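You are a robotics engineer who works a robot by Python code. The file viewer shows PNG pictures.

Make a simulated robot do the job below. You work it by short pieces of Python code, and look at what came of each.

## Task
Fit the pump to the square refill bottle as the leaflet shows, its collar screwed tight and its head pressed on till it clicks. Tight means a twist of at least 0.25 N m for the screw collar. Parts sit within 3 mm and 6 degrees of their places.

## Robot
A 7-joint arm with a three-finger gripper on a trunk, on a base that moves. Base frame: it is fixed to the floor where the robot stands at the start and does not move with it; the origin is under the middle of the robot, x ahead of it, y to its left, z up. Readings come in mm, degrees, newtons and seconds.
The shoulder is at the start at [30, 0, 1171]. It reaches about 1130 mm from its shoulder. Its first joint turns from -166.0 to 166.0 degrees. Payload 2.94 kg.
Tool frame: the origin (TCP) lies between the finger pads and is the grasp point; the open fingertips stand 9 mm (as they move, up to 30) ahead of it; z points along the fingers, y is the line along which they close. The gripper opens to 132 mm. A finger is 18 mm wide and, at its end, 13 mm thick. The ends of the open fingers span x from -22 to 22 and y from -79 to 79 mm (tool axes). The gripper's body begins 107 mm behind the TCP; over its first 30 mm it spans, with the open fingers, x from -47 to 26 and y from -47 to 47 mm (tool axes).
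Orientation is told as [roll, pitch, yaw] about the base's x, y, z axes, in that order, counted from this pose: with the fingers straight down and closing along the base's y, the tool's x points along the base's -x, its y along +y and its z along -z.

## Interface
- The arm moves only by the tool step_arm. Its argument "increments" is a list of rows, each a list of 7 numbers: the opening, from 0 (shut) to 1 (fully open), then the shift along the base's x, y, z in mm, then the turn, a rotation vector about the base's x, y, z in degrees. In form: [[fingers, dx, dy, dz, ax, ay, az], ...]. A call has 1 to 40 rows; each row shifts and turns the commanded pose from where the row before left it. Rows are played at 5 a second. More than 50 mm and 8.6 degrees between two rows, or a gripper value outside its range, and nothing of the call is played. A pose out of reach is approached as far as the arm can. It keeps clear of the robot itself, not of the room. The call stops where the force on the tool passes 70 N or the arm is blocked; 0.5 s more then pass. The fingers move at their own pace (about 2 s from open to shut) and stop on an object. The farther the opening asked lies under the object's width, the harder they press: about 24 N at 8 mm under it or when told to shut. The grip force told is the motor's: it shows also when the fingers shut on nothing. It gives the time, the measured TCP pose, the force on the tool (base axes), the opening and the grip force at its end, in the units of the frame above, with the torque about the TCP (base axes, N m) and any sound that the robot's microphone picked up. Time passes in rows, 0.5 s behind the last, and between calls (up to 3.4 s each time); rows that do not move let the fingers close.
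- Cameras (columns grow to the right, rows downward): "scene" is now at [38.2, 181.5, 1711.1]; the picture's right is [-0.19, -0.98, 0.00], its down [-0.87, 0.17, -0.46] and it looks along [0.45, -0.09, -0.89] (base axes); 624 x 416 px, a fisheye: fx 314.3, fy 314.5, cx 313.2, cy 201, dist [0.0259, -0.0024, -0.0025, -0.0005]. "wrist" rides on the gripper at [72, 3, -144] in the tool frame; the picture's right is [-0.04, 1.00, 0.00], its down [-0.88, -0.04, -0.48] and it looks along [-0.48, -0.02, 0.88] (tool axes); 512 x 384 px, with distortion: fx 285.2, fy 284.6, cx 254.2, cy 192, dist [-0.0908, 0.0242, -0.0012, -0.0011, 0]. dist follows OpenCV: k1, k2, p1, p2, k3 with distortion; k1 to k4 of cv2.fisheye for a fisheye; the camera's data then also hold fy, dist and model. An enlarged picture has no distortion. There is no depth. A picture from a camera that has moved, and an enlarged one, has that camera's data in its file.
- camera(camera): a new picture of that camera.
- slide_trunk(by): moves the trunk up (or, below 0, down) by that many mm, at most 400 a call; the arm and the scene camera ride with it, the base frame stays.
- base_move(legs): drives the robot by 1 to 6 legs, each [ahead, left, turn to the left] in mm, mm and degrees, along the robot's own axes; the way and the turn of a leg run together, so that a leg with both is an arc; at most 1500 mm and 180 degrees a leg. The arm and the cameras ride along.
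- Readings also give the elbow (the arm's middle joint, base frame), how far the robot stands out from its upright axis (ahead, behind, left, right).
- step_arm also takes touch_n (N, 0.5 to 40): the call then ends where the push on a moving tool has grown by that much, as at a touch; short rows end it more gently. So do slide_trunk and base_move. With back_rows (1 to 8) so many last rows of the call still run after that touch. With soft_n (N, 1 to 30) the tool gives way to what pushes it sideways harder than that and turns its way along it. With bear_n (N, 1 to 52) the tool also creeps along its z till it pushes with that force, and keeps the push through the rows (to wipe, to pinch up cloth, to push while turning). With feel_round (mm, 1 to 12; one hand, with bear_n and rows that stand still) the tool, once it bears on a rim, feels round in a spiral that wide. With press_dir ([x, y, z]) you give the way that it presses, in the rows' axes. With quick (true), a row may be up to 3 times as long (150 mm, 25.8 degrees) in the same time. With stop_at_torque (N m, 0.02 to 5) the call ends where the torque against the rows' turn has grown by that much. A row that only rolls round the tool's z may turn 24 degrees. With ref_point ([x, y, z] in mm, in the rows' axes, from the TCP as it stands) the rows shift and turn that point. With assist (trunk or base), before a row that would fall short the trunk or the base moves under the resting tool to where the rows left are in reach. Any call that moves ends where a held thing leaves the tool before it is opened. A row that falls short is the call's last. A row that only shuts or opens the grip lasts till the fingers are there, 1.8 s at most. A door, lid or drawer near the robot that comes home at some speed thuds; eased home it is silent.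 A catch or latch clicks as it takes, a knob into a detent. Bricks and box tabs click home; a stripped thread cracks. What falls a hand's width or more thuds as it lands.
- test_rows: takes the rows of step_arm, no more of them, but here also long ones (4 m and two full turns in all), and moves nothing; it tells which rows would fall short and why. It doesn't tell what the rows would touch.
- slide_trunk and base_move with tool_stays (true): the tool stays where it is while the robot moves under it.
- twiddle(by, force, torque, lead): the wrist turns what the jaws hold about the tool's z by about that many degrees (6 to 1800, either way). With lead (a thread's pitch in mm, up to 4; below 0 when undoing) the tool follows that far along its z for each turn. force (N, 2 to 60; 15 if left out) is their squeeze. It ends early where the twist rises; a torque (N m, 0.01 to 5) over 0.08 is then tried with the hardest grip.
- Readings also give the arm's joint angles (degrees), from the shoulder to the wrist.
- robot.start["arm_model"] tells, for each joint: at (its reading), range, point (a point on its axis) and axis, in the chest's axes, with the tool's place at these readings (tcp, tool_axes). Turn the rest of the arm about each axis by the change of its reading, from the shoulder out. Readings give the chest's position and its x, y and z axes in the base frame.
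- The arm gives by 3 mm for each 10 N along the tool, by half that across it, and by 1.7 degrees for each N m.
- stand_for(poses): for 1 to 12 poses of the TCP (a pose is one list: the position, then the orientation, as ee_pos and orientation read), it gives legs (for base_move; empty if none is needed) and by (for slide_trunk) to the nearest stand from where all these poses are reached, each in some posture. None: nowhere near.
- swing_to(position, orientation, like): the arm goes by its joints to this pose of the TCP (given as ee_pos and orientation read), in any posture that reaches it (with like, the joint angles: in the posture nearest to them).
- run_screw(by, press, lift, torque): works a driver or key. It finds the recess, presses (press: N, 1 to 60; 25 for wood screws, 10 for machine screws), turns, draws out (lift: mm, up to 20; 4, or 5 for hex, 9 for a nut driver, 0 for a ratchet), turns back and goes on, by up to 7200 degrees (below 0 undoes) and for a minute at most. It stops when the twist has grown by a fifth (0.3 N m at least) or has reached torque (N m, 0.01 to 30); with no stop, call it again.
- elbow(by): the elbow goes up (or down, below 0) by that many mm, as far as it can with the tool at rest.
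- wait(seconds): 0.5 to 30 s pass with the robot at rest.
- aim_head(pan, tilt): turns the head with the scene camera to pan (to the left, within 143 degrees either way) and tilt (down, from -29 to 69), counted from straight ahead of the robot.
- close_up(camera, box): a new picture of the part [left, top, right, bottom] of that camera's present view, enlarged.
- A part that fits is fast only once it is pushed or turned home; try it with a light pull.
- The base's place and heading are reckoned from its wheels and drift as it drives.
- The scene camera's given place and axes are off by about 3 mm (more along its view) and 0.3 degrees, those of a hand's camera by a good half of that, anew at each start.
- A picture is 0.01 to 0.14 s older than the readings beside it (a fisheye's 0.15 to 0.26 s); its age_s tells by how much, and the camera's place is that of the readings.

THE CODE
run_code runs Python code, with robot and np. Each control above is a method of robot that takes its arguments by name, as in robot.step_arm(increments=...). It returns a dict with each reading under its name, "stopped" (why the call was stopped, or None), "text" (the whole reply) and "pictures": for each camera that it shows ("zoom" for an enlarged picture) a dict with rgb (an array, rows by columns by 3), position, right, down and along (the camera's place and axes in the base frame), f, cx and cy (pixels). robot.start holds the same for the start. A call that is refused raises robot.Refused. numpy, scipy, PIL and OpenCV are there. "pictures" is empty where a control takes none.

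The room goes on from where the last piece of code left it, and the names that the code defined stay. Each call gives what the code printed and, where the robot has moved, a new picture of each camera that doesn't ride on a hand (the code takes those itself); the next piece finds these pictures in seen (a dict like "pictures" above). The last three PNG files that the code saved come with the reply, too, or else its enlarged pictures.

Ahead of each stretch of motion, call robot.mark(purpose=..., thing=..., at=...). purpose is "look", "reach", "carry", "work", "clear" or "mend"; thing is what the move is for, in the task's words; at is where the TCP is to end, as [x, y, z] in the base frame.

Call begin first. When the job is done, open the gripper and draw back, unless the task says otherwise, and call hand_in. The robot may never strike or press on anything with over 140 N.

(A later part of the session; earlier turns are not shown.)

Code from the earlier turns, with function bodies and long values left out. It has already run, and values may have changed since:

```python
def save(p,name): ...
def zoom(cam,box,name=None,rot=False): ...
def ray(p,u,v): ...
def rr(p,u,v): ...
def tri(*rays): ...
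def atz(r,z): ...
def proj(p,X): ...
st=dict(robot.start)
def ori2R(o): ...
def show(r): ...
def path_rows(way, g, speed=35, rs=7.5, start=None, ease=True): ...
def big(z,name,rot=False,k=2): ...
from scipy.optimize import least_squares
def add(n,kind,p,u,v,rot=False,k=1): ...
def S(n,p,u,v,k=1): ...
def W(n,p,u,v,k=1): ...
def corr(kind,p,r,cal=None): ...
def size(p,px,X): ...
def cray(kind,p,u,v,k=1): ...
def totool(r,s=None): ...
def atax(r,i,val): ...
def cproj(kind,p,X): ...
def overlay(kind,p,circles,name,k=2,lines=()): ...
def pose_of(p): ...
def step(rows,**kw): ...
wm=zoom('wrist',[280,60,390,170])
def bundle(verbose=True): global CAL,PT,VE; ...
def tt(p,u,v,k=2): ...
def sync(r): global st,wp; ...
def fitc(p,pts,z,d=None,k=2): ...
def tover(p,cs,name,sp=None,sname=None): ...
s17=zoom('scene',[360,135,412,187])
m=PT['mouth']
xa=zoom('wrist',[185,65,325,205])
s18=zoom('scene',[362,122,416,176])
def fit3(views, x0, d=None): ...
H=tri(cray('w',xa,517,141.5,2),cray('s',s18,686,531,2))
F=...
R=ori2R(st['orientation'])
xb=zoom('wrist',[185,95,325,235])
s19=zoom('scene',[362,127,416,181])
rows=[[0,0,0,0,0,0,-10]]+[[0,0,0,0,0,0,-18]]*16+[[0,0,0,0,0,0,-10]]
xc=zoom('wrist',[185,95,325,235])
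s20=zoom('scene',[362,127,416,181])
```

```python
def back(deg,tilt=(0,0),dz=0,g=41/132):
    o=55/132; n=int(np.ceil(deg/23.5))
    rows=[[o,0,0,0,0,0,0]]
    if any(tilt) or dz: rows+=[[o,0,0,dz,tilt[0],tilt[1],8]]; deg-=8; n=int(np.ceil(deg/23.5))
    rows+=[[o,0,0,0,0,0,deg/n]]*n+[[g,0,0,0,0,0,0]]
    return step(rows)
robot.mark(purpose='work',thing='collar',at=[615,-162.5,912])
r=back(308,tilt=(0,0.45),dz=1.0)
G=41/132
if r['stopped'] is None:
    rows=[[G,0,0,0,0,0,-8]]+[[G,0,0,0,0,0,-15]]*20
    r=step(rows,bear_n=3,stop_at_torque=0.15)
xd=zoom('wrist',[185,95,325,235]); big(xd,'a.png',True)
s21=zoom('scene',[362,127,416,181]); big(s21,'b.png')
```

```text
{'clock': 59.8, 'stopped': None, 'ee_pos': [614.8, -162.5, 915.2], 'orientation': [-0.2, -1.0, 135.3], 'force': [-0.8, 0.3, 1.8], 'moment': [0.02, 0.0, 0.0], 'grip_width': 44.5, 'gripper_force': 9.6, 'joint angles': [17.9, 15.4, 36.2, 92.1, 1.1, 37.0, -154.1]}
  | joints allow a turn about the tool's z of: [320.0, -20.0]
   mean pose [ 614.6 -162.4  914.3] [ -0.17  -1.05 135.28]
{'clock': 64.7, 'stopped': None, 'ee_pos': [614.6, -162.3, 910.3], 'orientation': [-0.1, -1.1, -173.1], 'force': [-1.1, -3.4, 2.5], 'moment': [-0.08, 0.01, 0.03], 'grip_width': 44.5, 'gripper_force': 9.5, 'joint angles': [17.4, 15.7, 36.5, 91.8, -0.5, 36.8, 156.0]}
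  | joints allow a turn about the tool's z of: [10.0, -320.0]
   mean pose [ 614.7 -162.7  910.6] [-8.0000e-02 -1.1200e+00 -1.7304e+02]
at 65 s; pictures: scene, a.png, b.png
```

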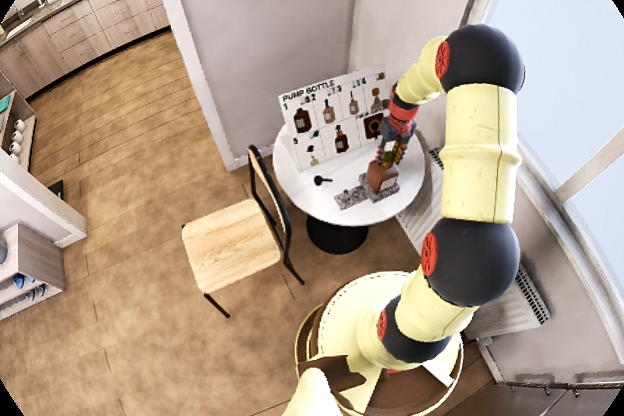

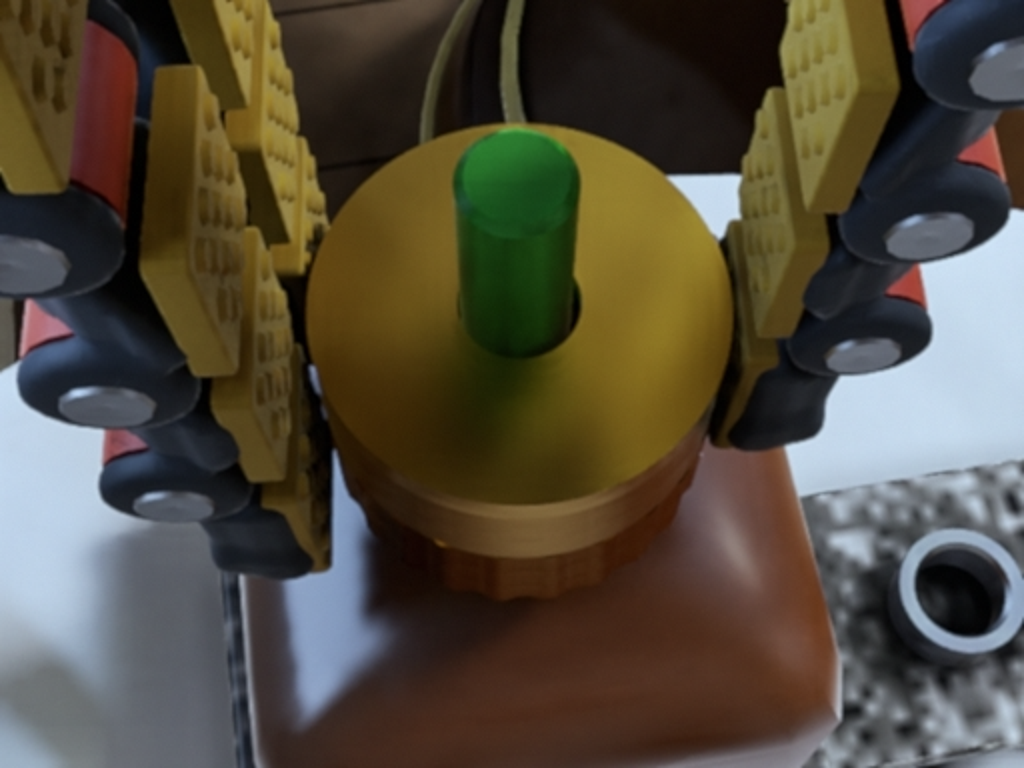

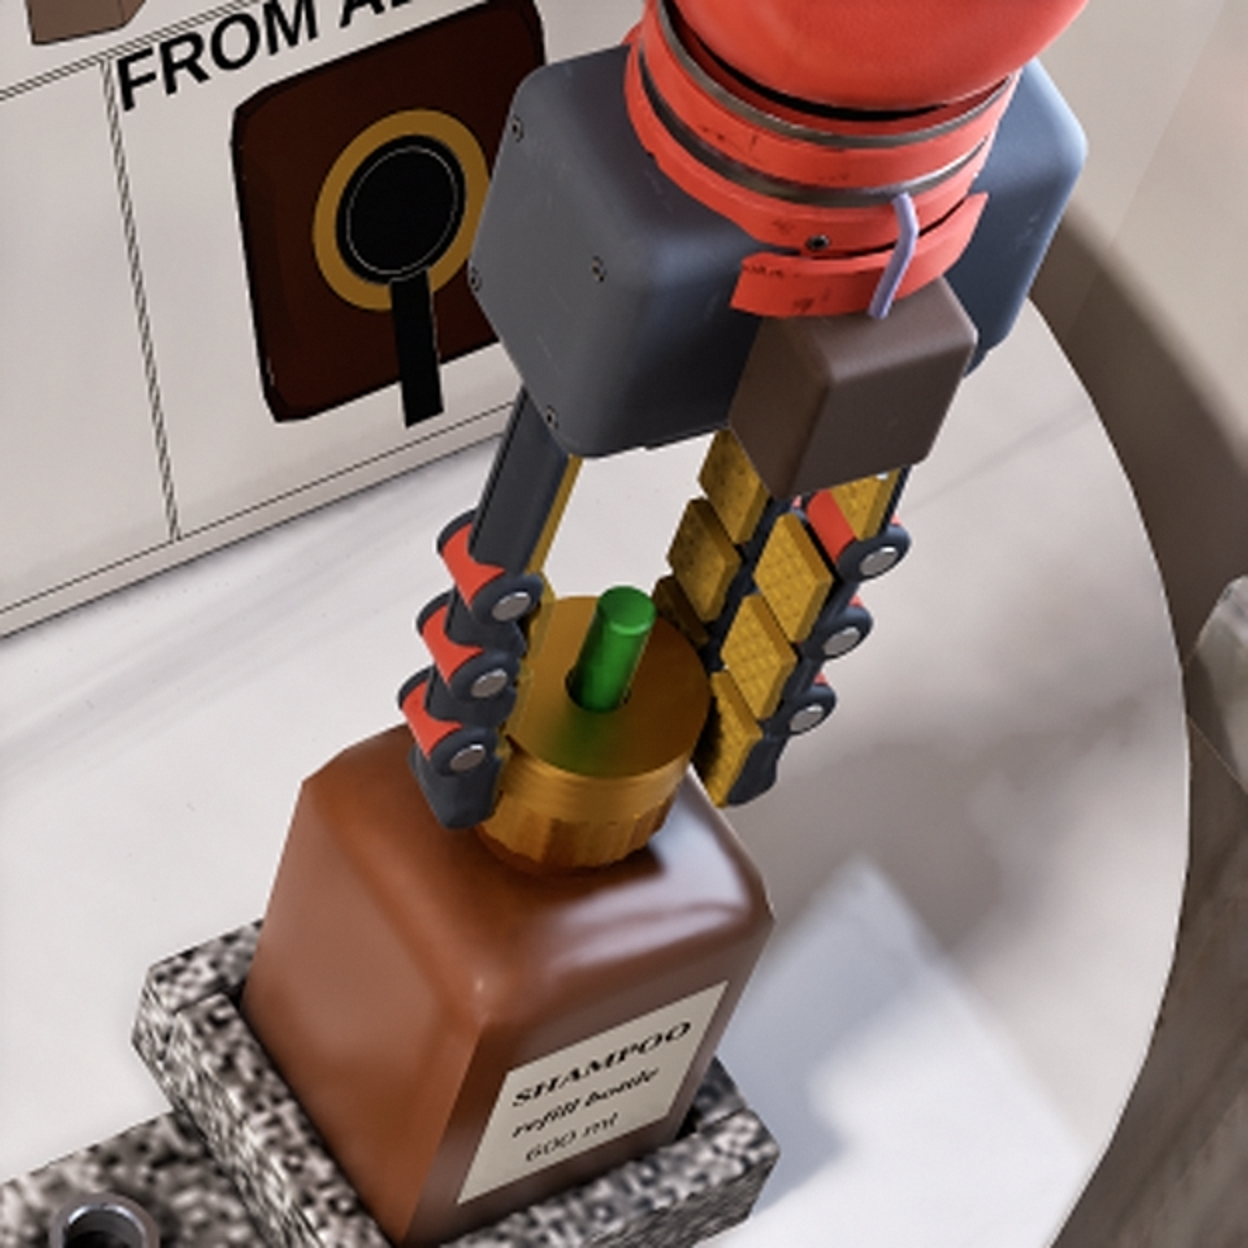

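```python
def level():
    z=ori2R(st['orientation'])@[0,0,1]; return np.degrees(np.cross(z,[0,0,-1.]))[:2]
def back(deg,tilt=(0,0),d=(0,0,0),g=41/132):
    o=55/132
    rows=[[o,0,0,0,0,0,0],[o,*d,tilt[0],tilt[1],8]]; deg-=8; n=int(np.ceil(deg/23.5))
    rows+=[[o,0,0,0,0,0,deg/n]]*n+[[g,0,0,0,0,0,0]]
    return step(rows)
print(level())
robot.mark(purpose='work',thing='collar',at=[614.6,-163.1,908])
r=back(308,tilt=level(),d=(-0.1,-0.5,0.8))
if r['stopped'] is None:
    rows=[[G,0,0,0,0,0,-8]]+[[G,0,0,0,0,0,-12.5]]*24
    r=step(rows,bear_n=3,stop_at_torque=0.15)
xe=zoom('wrist',[185,95,325,235]); big(xe,'a.png',True)
s22=zoom('scene',[362,127,416,181]); big(s22,'b.png')
```

```text
[ 0.05315916 -1.1265663 ]
{'clock': 70.0, 'stopped': None, 'ee_pos': [615.0, -162.5, 910.5], 'orientation': [0.1, 0.3, 135.4], 'force': [1.7, 1.2, 0.0], 'moment': [0.01, 0.07, 0.01], 'grip_width': 45.3, 'gripper_force': 9.2, 'joint angles': [17.6, 15.0, 36.7, 92.6, -0.2, 35.3, -152.9]}
  | joints allow a turn about the tool's z of: [320.0, -20.0]
   mean pose [ 615.6 -163.1  910.3] [9.0000e-02 2.1000e-01 1.3545e+02]
{'clock': 75.5, 'stopped': None, 'ee_pos': [613.5, -163.2, 906.9], 'orientation': [-0.1, 0.2, -173.1], 'force': [0.2, -0.4, 1.7], 'moment': [0.01, -0.04, 0.04], 'grip_width': 45.3, 'gripper_force': 9.5, 'joint angles': [17.8, 15.3, 36.7, 92.7, 0.5, 34.7, 154.9]}
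  | joints allow a turn about the tool's z of: [10.0, -320.0]
   mean pose [ 613.9 -163.1  906.8] [-4.0000e-02  2.5000e-01 -1.7303e+02]
at 75 s; pictures: scene, a.png, b.png
```

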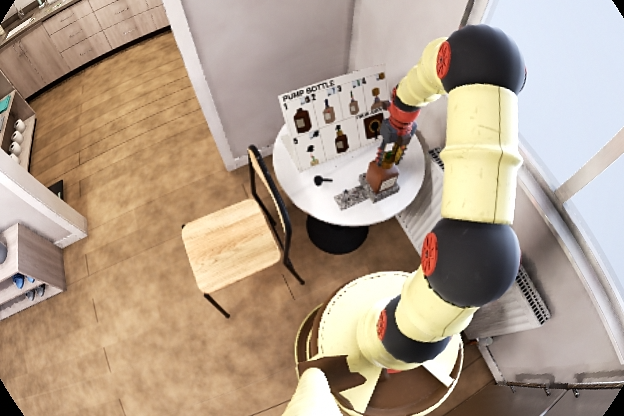

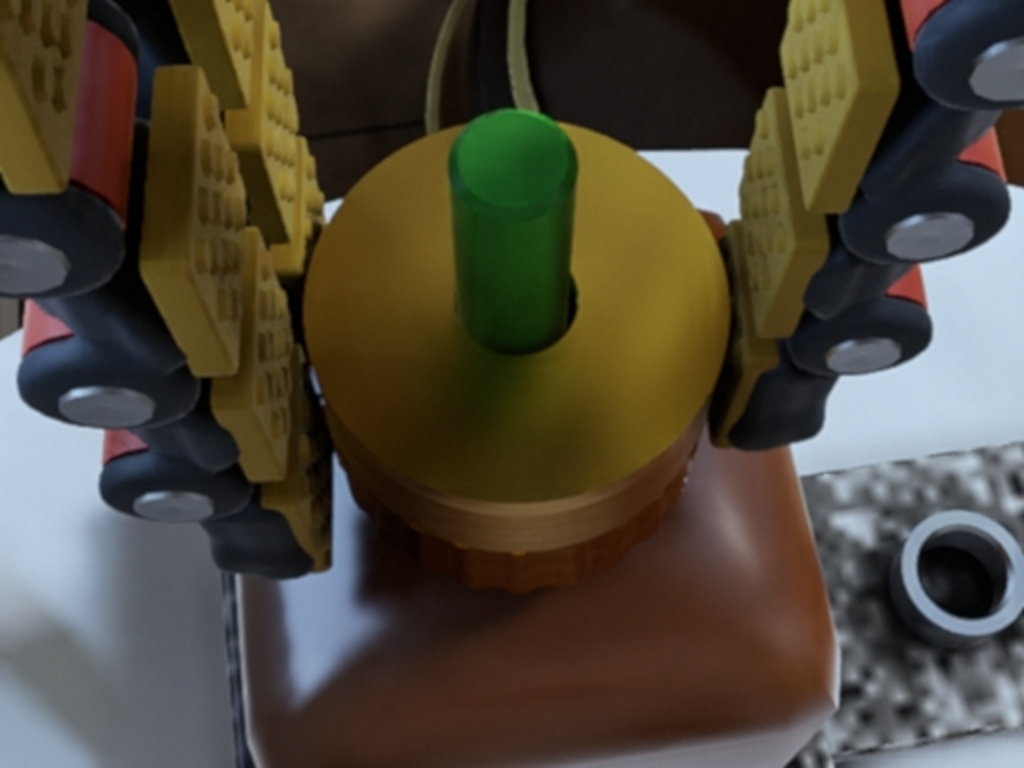

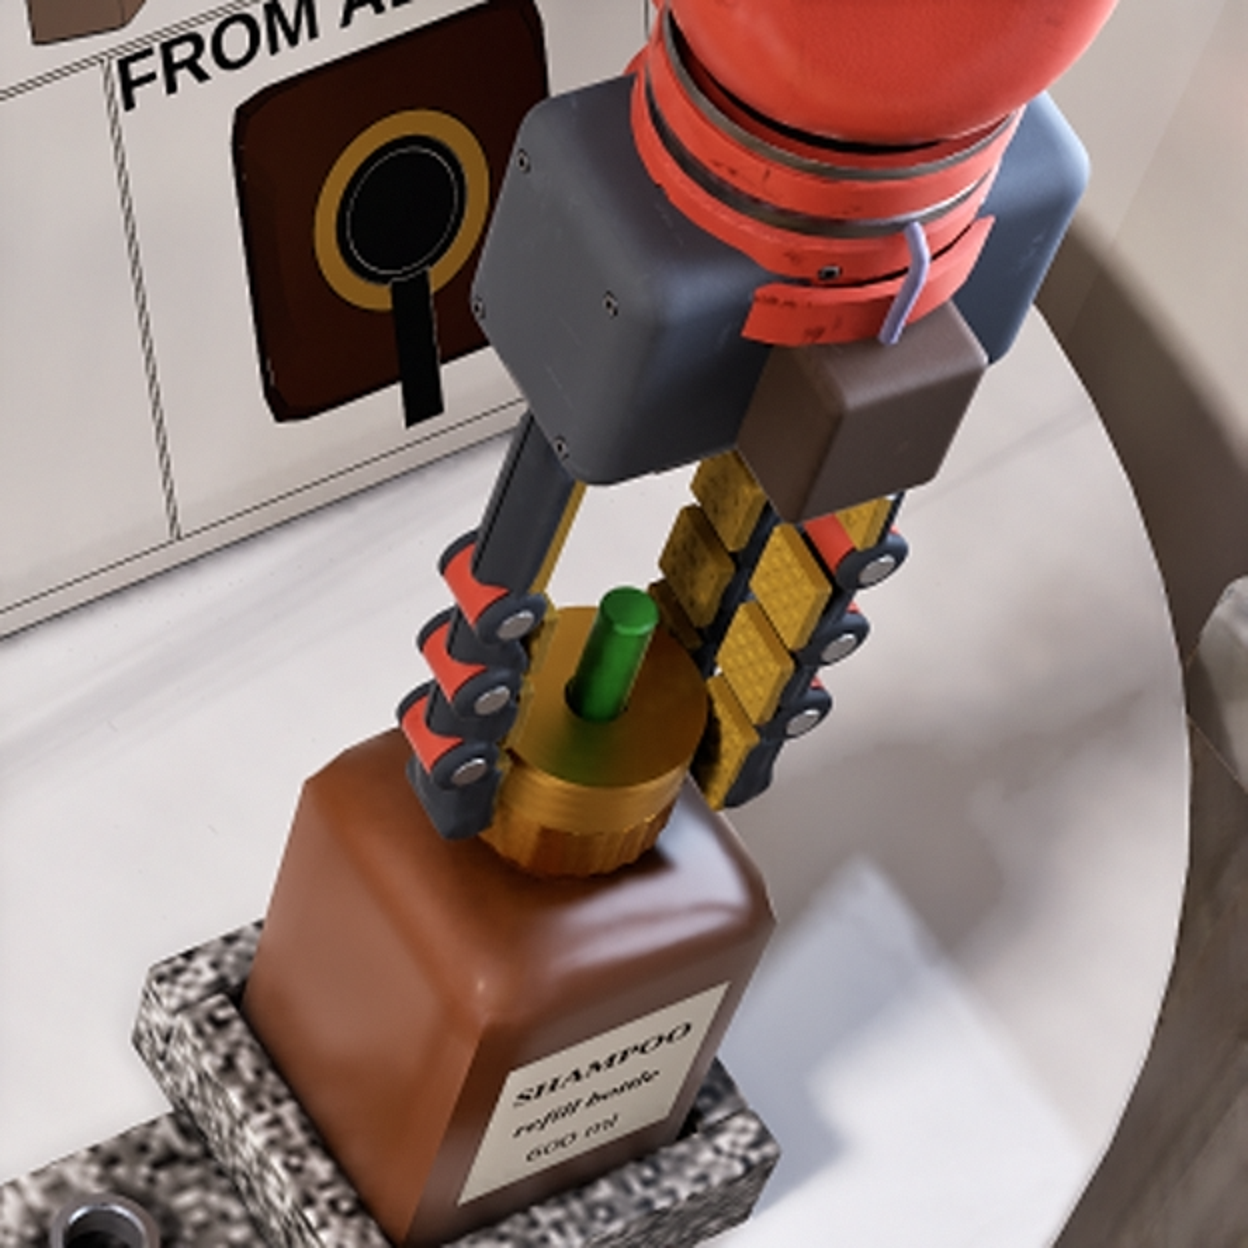

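```python
robot.mark(purpose='work',thing='collar',at=[614.6,-163.1,905])
r=back(308)
if r['stopped'] is None:
    rows=[[G,0,0,0,0,0,-8]]+[[G,0,0,0,0,0,-10]]*26
    r=step(rows,bear_n=3,stop_at_torque=0.15)
xf=zoom('wrist',[185,95,325,235]); big(xf,'a.png',True)
s23=zoom('scene',[362,135,416,189]); big(s23,'b.png')
```

```text
{'clock': 80.4, 'stopped': None, 'ee_pos': [614.2, -161.7, 906.1], 'orientation': [0.2, 0.3, 135.3], 'force': [1.5, 1.4, 1.4], 'moment': [0.0, -0.01, 0.01], 'grip_width': 45.3, 'gripper_force': 9.4, 'joint angles': [17.5, 15.5, 36.6, 92.8, -0.5, 34.6, -152.4]}
  | joints allow a turn about the tool's z of: [320.0, -20.0]
   mean pose [ 614.3 -162.2  905.9] [  0.21   0.26 135.28]
{'clock': 84.6, 'stopped': 'stopped in row 19: the torque grew by the amount asked; the commanded pose is now the measured one', 'ee_pos': [615.0, -163.9, 904.0], 'orientation': [0.0, 0.7, -34.3], 'force': [0.4, -0.8, 0.1], 'moment': [-0.02, -0.04, -0.12], 'grip_width': 45.1, 'gripper_force': 9.2, 'joint angles': [17.8, 16.1, 36.6, 92.0, 0.5, 35.6, 16.1]}
  | joints allow a turn about the tool's z of: [150.0, -180.0]
  | stopped in row 19: the torque grew by the amount asked; the commanded pose is now the measured one
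   mean pose [ 614.1 -164.   903.5] [-1.000e-02  6.700e-01 -3.432e+01]
at 85 s; pictures: scene, a.png, b.png
```

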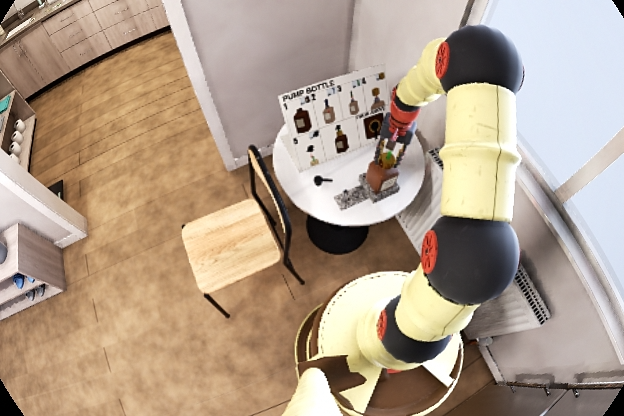

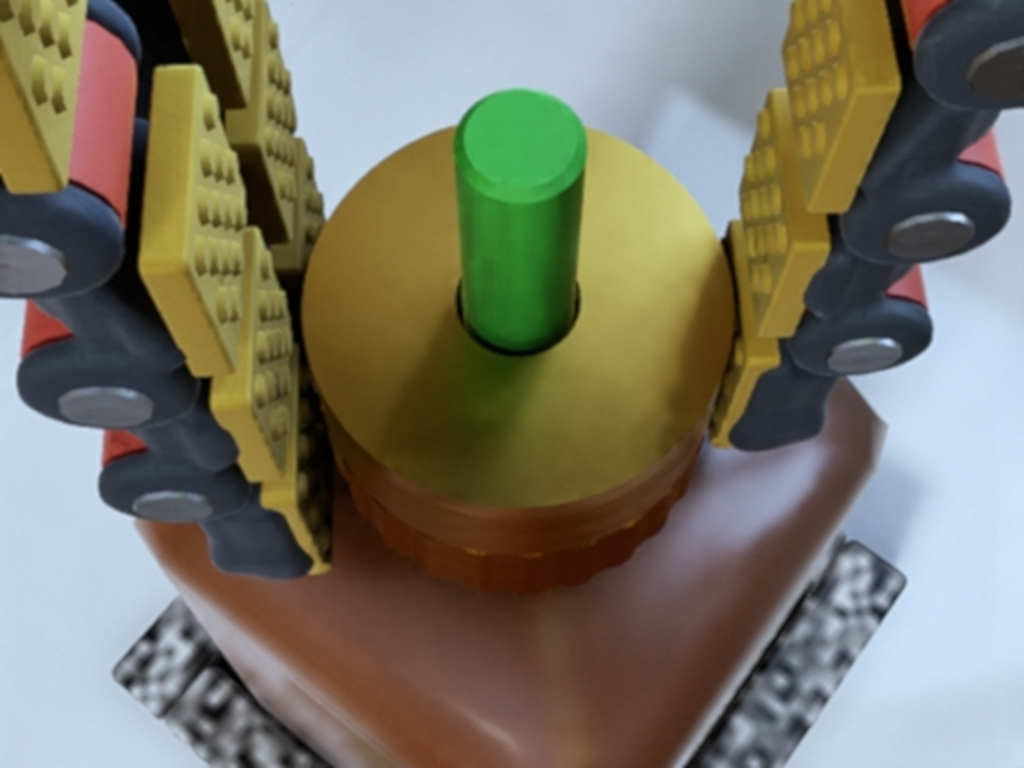

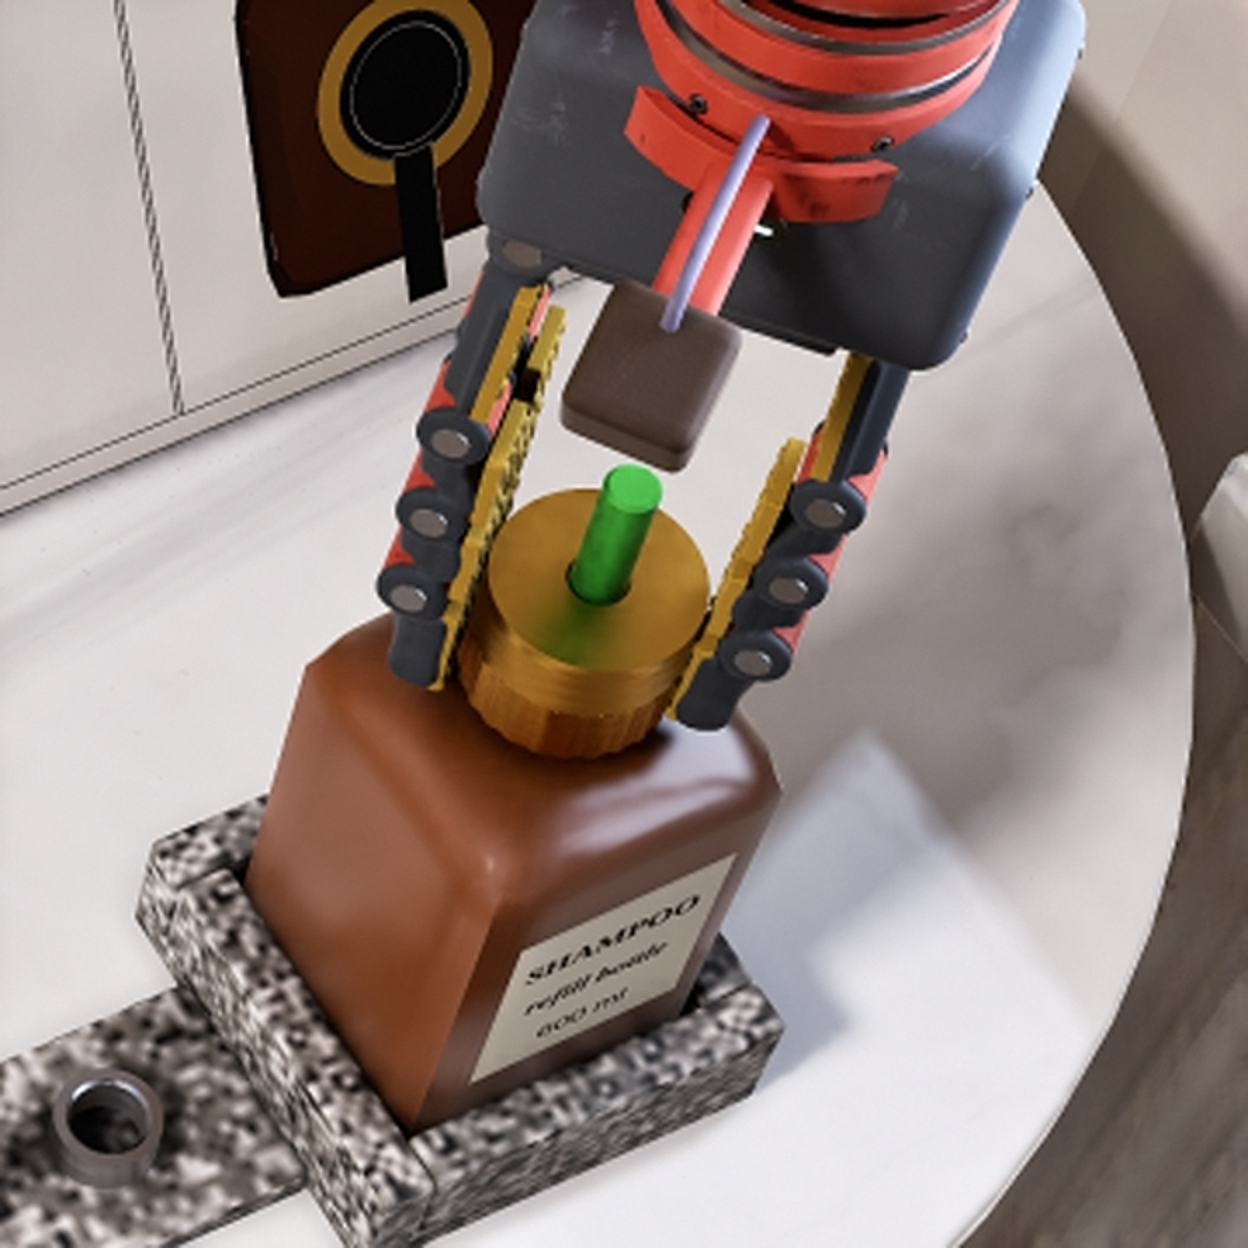

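```python
robot.mark(purpose='work',thing='collar',at=[614.4,-163.8,903.5])
r=step([[0,0,0,0,0,0,0]]+[[0,0,0,-0.05,0,0,-1.2]]*6,stop_at_torque=0.6)
```

```text
{'clock': 87.3, 'stopped': None, 'ee_pos': [614.7, -163.9, 904.0], 'orientation': [0.1, 0.7, -40.6], 'force': [2.3, -0.1, 1.3], 'moment': [-0.03, -0.07, 0.35], 'grip_width': 45.1, 'gripper_force': 23.2, 'joint angles': [17.9, 16.0, 36.7, 92.1, 0.7, 35.4, 22.1]}
  | joints allow a turn about the tool's z of: [140.0, -190.0]
   mean pose [ 614.9 -163.7  903.2] [  0.12   0.62 -40.55]
at 87 s; pictures: scene
```

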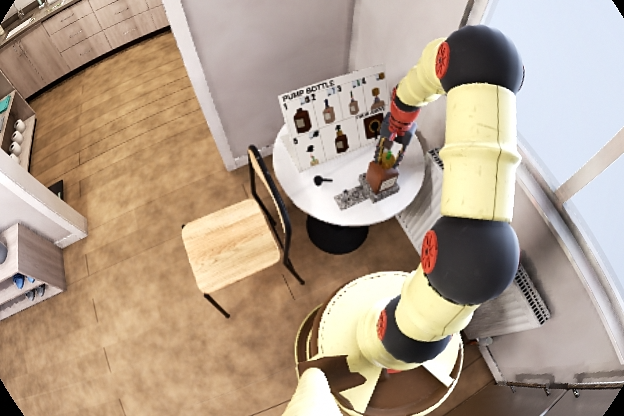

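```python
r=step([[0,0,0,0,0,0,-1.0]]*2,stop_at_torque=0.18)
s24=zoom('scene',[298,155,350,207]); h=PT['head']
overlay('s',s24,[(h,30),(PT['spout'],2)],'a.png')
overlay('w',wm,[(h,28),(h-[0,0,2],31),(h-[0,0,26],22),(PT['spout'],2)],'b.png')
xg=zoom('wrist',[165,55,345,235]); big(xg,'c.png',True)
```

```text
{'clock': 88.0, 'stopped': None, 'ee_pos': [614.5, -163.8, 903.9], 'orientation': [0.2, 0.6, -42.6], 'force': [0.2, 0.0, 2.3], 'moment': [-0.01, 0.0, 0.38], 'grip_width': 45.2, 'gripper_force': 23.0, 'joint angles': [17.9, 16.1, 36.7, 92.1, 0.7, 35.4, 24.1]}
  | joints allow a turn about the tool's z of: [140.0, -190.0]
   mean pose [ 614.5 -163.3  903.8] [  0.11   0.57 -42.61]
at 88 s; pictures: scene, a.png, b.png, c.png
```

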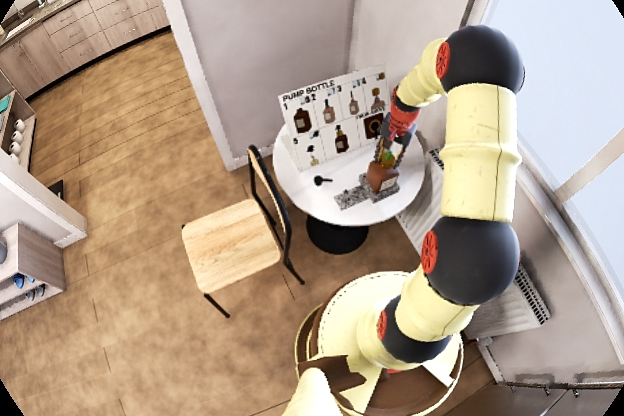

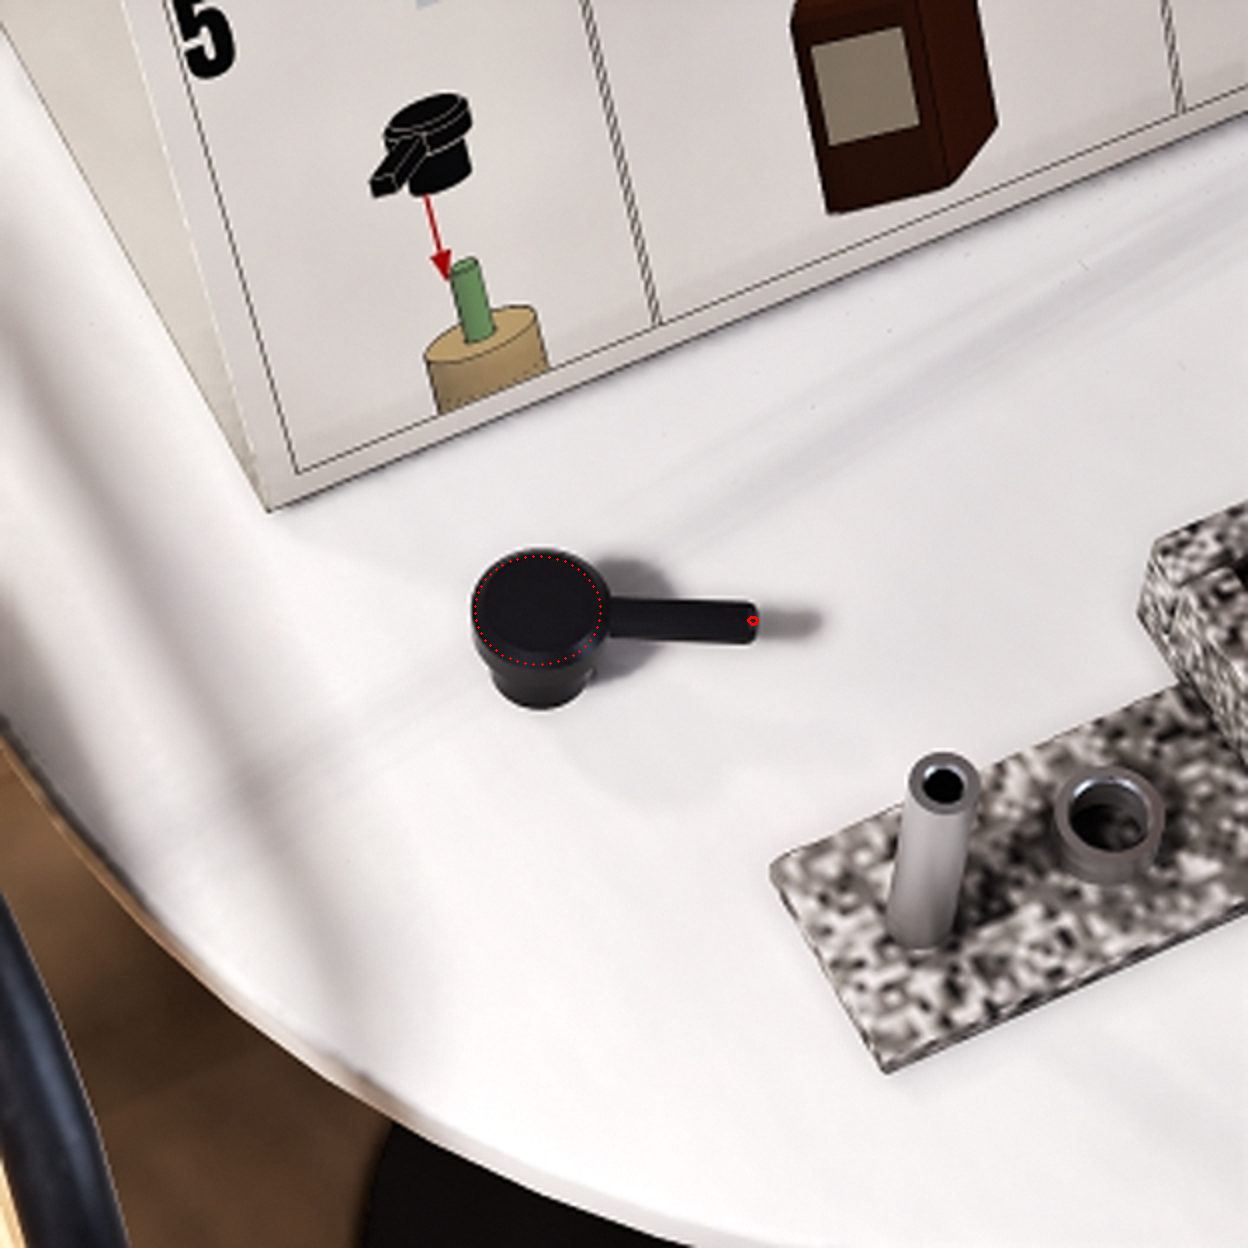

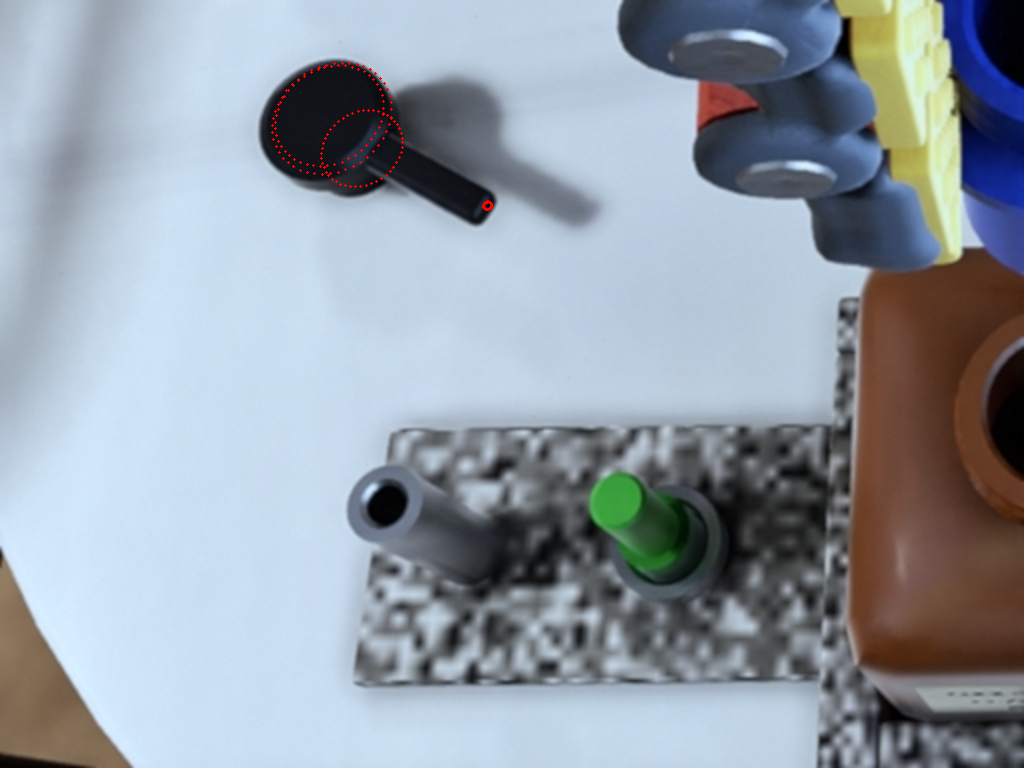

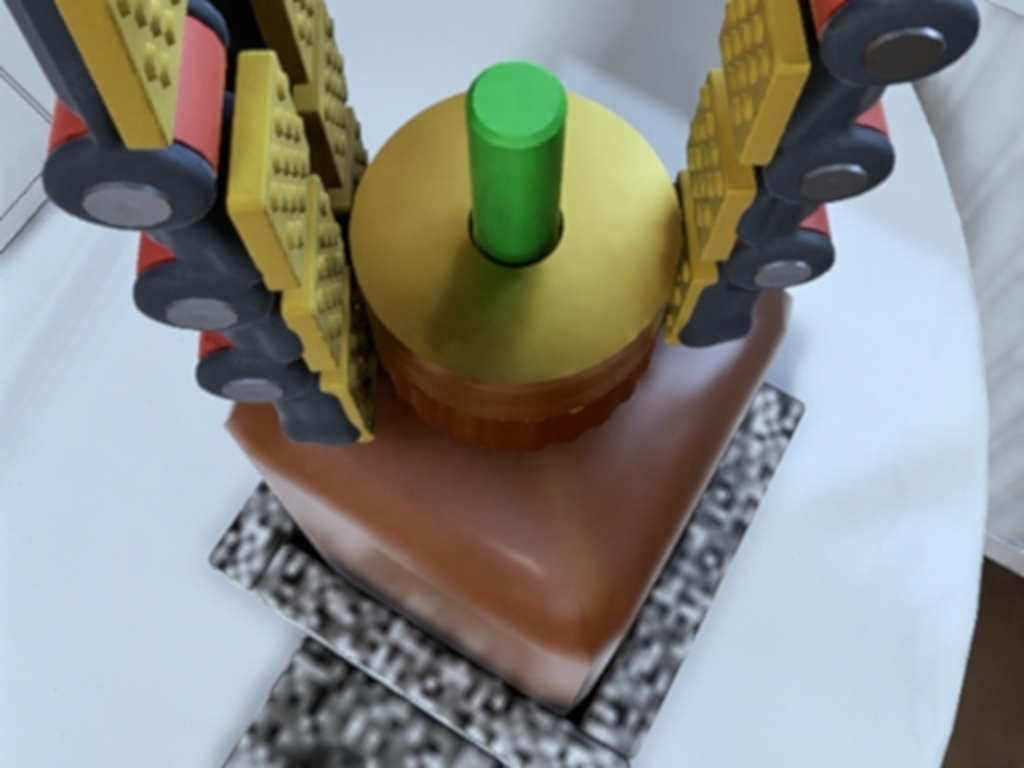

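```python
robot.mark(purpose='clear',thing='collar',at=[614.5,-163.3,968])
r=step([[56/132,0,0,0,0,0,0]])
robot.mark(purpose='reach',thing='pump head',at=[667.7,49.6,763])
rows=path_rows([([614.5,-163.3,935],[0,0,-45]),([615,-161,968],[0,0,-52]),([622,-128,978],[0,0,-63]),([642,-50,950],[0,0,-85]),([660,28,880],[0,0,-102]),([667.7,49.6,825],[0,0,-104]),([667.7,49.6,792],[0,0,-104])],56/132,speed=30)
for x in rows[6:]: x[0]=48/132
r=step(rows)
xh=zoom('wrist',[175,95,335,255]); overlay('w',xh,[(h,30),(PT['spout'],2)],'a.png')
s25=zoom('scene',[358,143,414,199]); big(s25,'b.png')
s26=zoom('scene',[295,145,350,200],'c.png')
```

```text
{'clock': 89.4, 'stopped': None, 'ee_pos': [614.9, -163.8, 901.3], 'orientation': [0.0, 0.7, -43.1], 'force': [0.0, 0.5, -0.1], 'moment': [0.0, 0.01, -0.02], 'grip_width': 56.4, 'gripper_force': 0.1, 'joint angles': [17.9, 16.2, 36.7, 92.0, 0.7, 35.4, 24.6]}
  | mean force: [0.29, -0.08, 0.08]
  | joints allow a turn about the tool's z of: [140.0, -190.0]
   mean pose [ 614.7 -164.   901.7] [  0.06   0.58 -43.1 ]
{'clock': 93.6, 'stopped': None, 'ee_pos': [667.5, 50.0, 792.3], 'orientation': [0.0, -0.1, -104.1], 'force': [-0.2, 0.1, 0.2], 'moment': [0.02, 0.02, -0.02], 'grip_width': 48.4, 'gripper_force': 0.1, 'joint angles': [-5.1, 29.4, 39.2, 83.4, -0.2, 27.7, 109.2]}
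  | joints allow a turn about the tool's z of: [60.0, -280.0]
   mean pose [667.2  49.9 791.9] [-4.0000e-02 -1.3000e-01 -1.0404e+02]
at 94 s; pictures: scene, a.png, b.png, c.png
```

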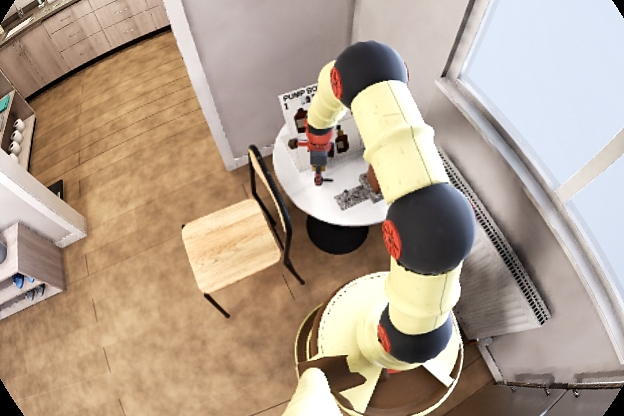

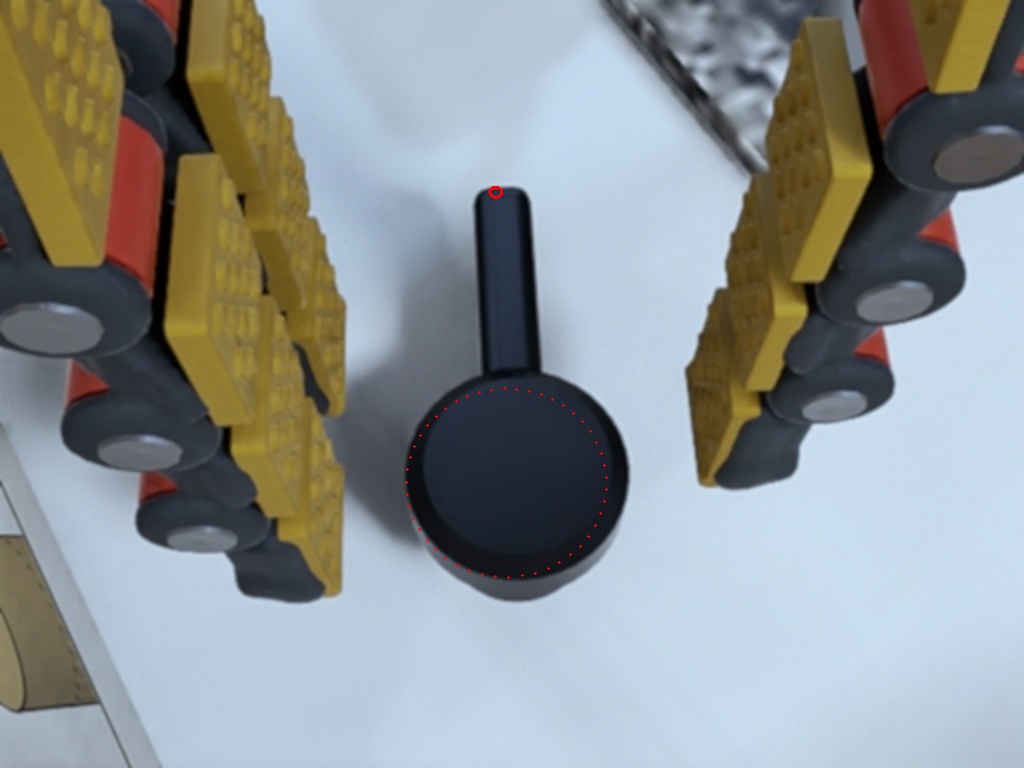

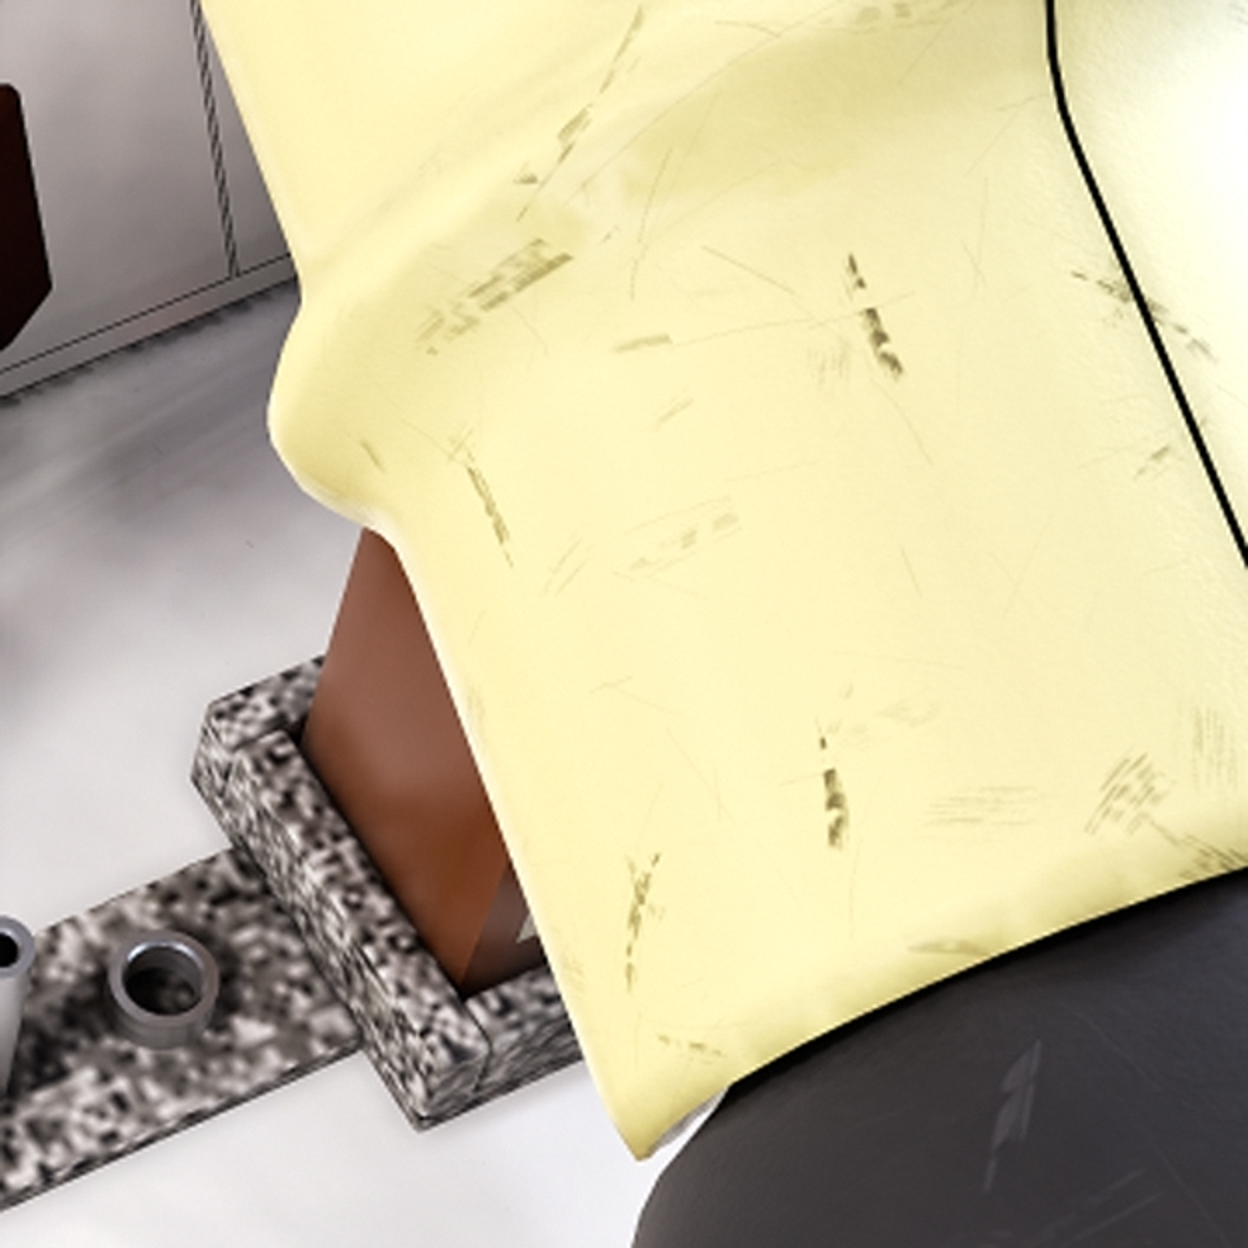

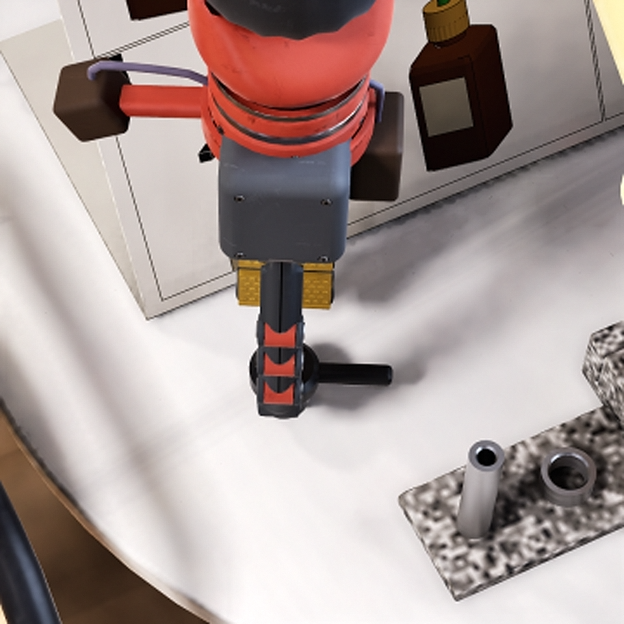

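```python
D=fit3([('w',xh,[(406,472),(629,472),(517,369),(517,577),(438,399),(596,399)]),('s',s24,[(471,610),(541,549),(490,566),(592,568),(541,668)])],h); print(D)
print(tri(cray('w',xh,516,464,2),cray('s',s24,541,603,2),cray('w',wm,324,116,2)))
for z in (43,45,47): print(atax(tt(xh,516,464),2,z),atax(tt(xh,502,188),2,z+2))
```

```text
(array([665.81,  49.28, 749.29,  32.96]), np.float64(0.41))
(array([666. ,  48.8, 750.2]), [0.3, 0.5, 0.4])
[-1.6 -0.8 43. ] [-52.   -0.7  45. ]
[-2.4 -0.9 45. ] [-53.3  -0.8  47. ]
[-3.2 -0.9 47. ] [-54.6  -0.8  49. ]
at 94 s; pictures: none, as the robot has not moved
```

```python
robot.mark(purpose='reach',thing='pump head',at=[667,49.6,763.5])
o=44/132
r=step([[o,-0.1,-0.3,-7,0,0,0],[o,0,0,-9,0,0,0],[o,0,0,-8,0,0,0],[o,0,0,-4.5,0,0,0],[0,0,0,0,0,0,0],[0,0,0,0,0,0,0]])
xi=zoom('wrist',[175,105,335,265]); big(xi,'a.png',True)
s27=zoom('scene',[295,150,350,205],'b.png')
# bottle heading from its label edge and faces
A=atz(cray('s',s23,523,949,2),810);B=atz(cray('s',s23,736,853,2),810);print('label',np.degrees(np.arctan2(*(B-A)[[1,0]]))+90)
A=atz(cray('w',xg,226,428,2),840);B=atz(cray('w',xg,791,297,2),840);print('diag',A,B,np.degrees(np.arctan2(*(B-A)[[1,0]]))+135)
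```

```text
{'clock': 95.7, 'stopped': None, 'ee_pos': [667.1, 50.0, 764.1], 'orientation': [-0.2, 0.0, -104.2], 'force': [-0.1, 0.0, 1.8], 'moment': [0.02, 0.0, 0.01], 'grip_width': 33.0, 'gripper_force': 24.2, 'joint angles': [-4.9, 32.3, 39.9, 81.7, 0.5, 25.9, 108.5]}
  | mean force: [0.01, 0.14, 1.0]
  | joints allow a turn about the tool's z of: [60.0, -280.0]
   mean pose [666.8  50.1 764.1] [-2.0000e-01  1.0000e-02 -1.0415e+02]
label 15.273006863423475
diag [ 643.4 -118.9  840. ] [ 587.2 -210.6  840. ] 13.497198458637556
at 96 s; pictures: scene, a.png, b.png
```

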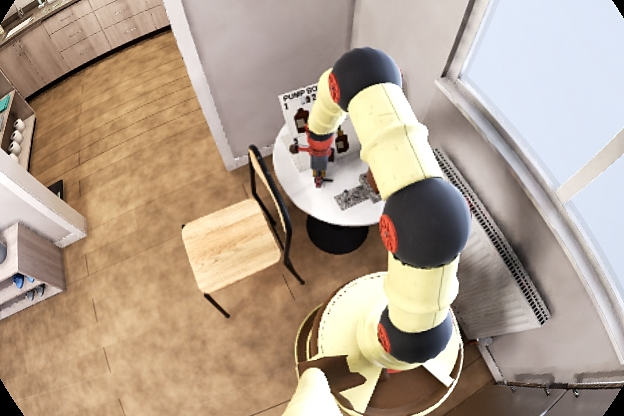

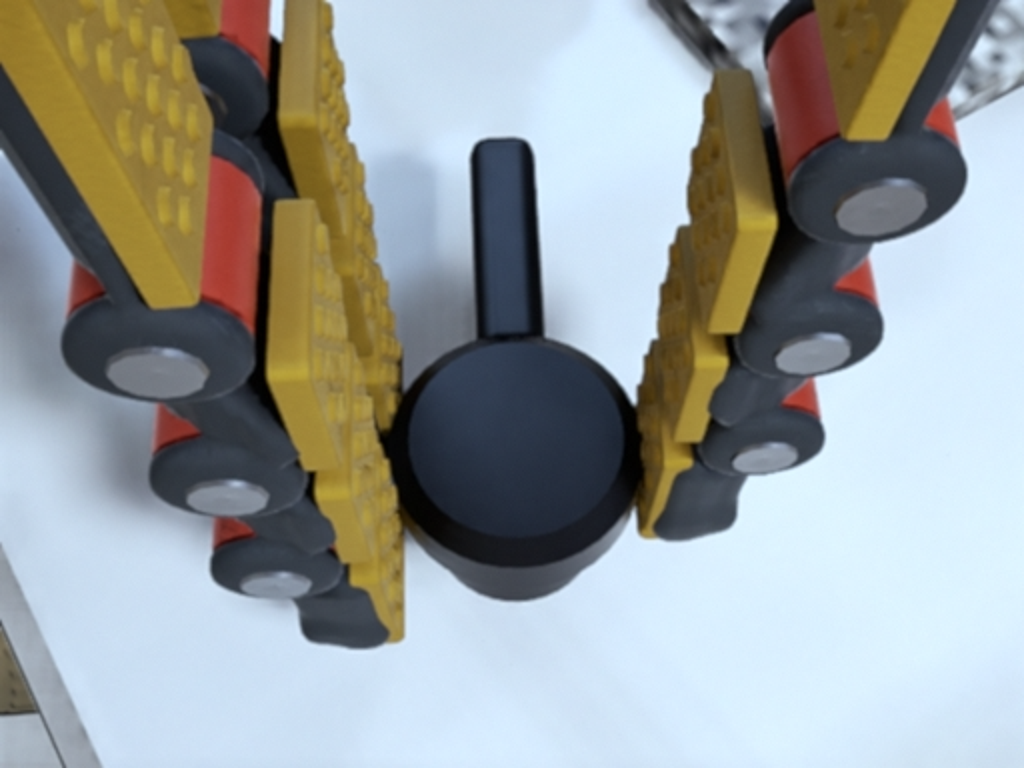

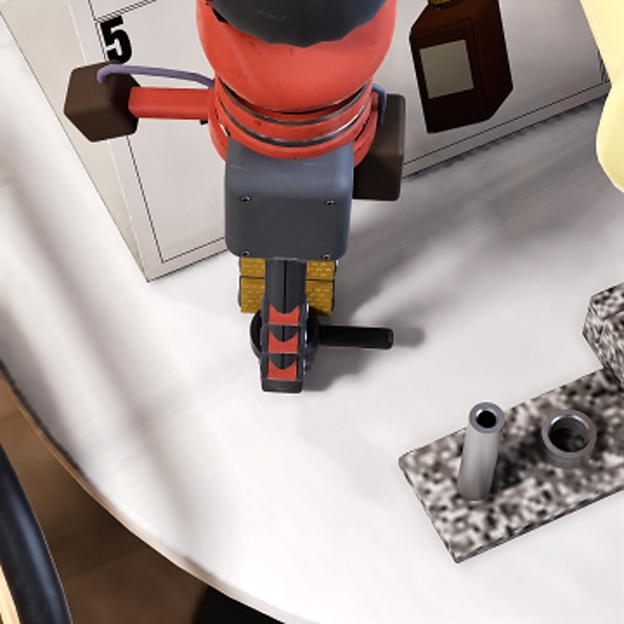

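```python
rows=path_rows([([665,46,830],[0,0,-106]),([655,5,925],[0,0,-122]),([636,-78,1000],[0,0,-146]),([614.6,-163.6,1006],[0,0,-164.6])],0,speed=28)
print(robot.test_rows(increments=[list(map(float,x)) for x in rows])['text'])
robot.mark(purpose='carry',thing='pump head',at=[614.6,-163.6,965])
r=step(rows)
xj=zoom('wrist',[195,75,315,195]); big(xj,'a.png',True)
s28=zoom('scene',[364,124,416,176]); big(s28,'b.png')
xk=zoom('wrist',[140,45,370,275]); big(xk,'c.png',True)
```

```text
every row is in reach
{'clock': 99.9, 'stopped': None, 'ee_pos': [613.7, -164.1, 1005.2], 'orientation': [0.3, -0.2, -164.3], 'force': [-0.1, -0.2, 0.3], 'moment': [0.0, 0.03, -0.04], 'grip_width': 33.0, 'gripper_force': 23.7, 'joint angles': [17.8, 8.6, 31.8, 93.9, -0.2, 45.5, 146.6]}
  | joints allow a turn about the tool's z of: [20.0, -320.0]
   mean pose [ 614.3 -164.2 1005.9] [ 2.6000e-01 -1.3000e-01 -1.6428e+02]
at 100 s; pictures: scene, a.png, b.png, c.png
```

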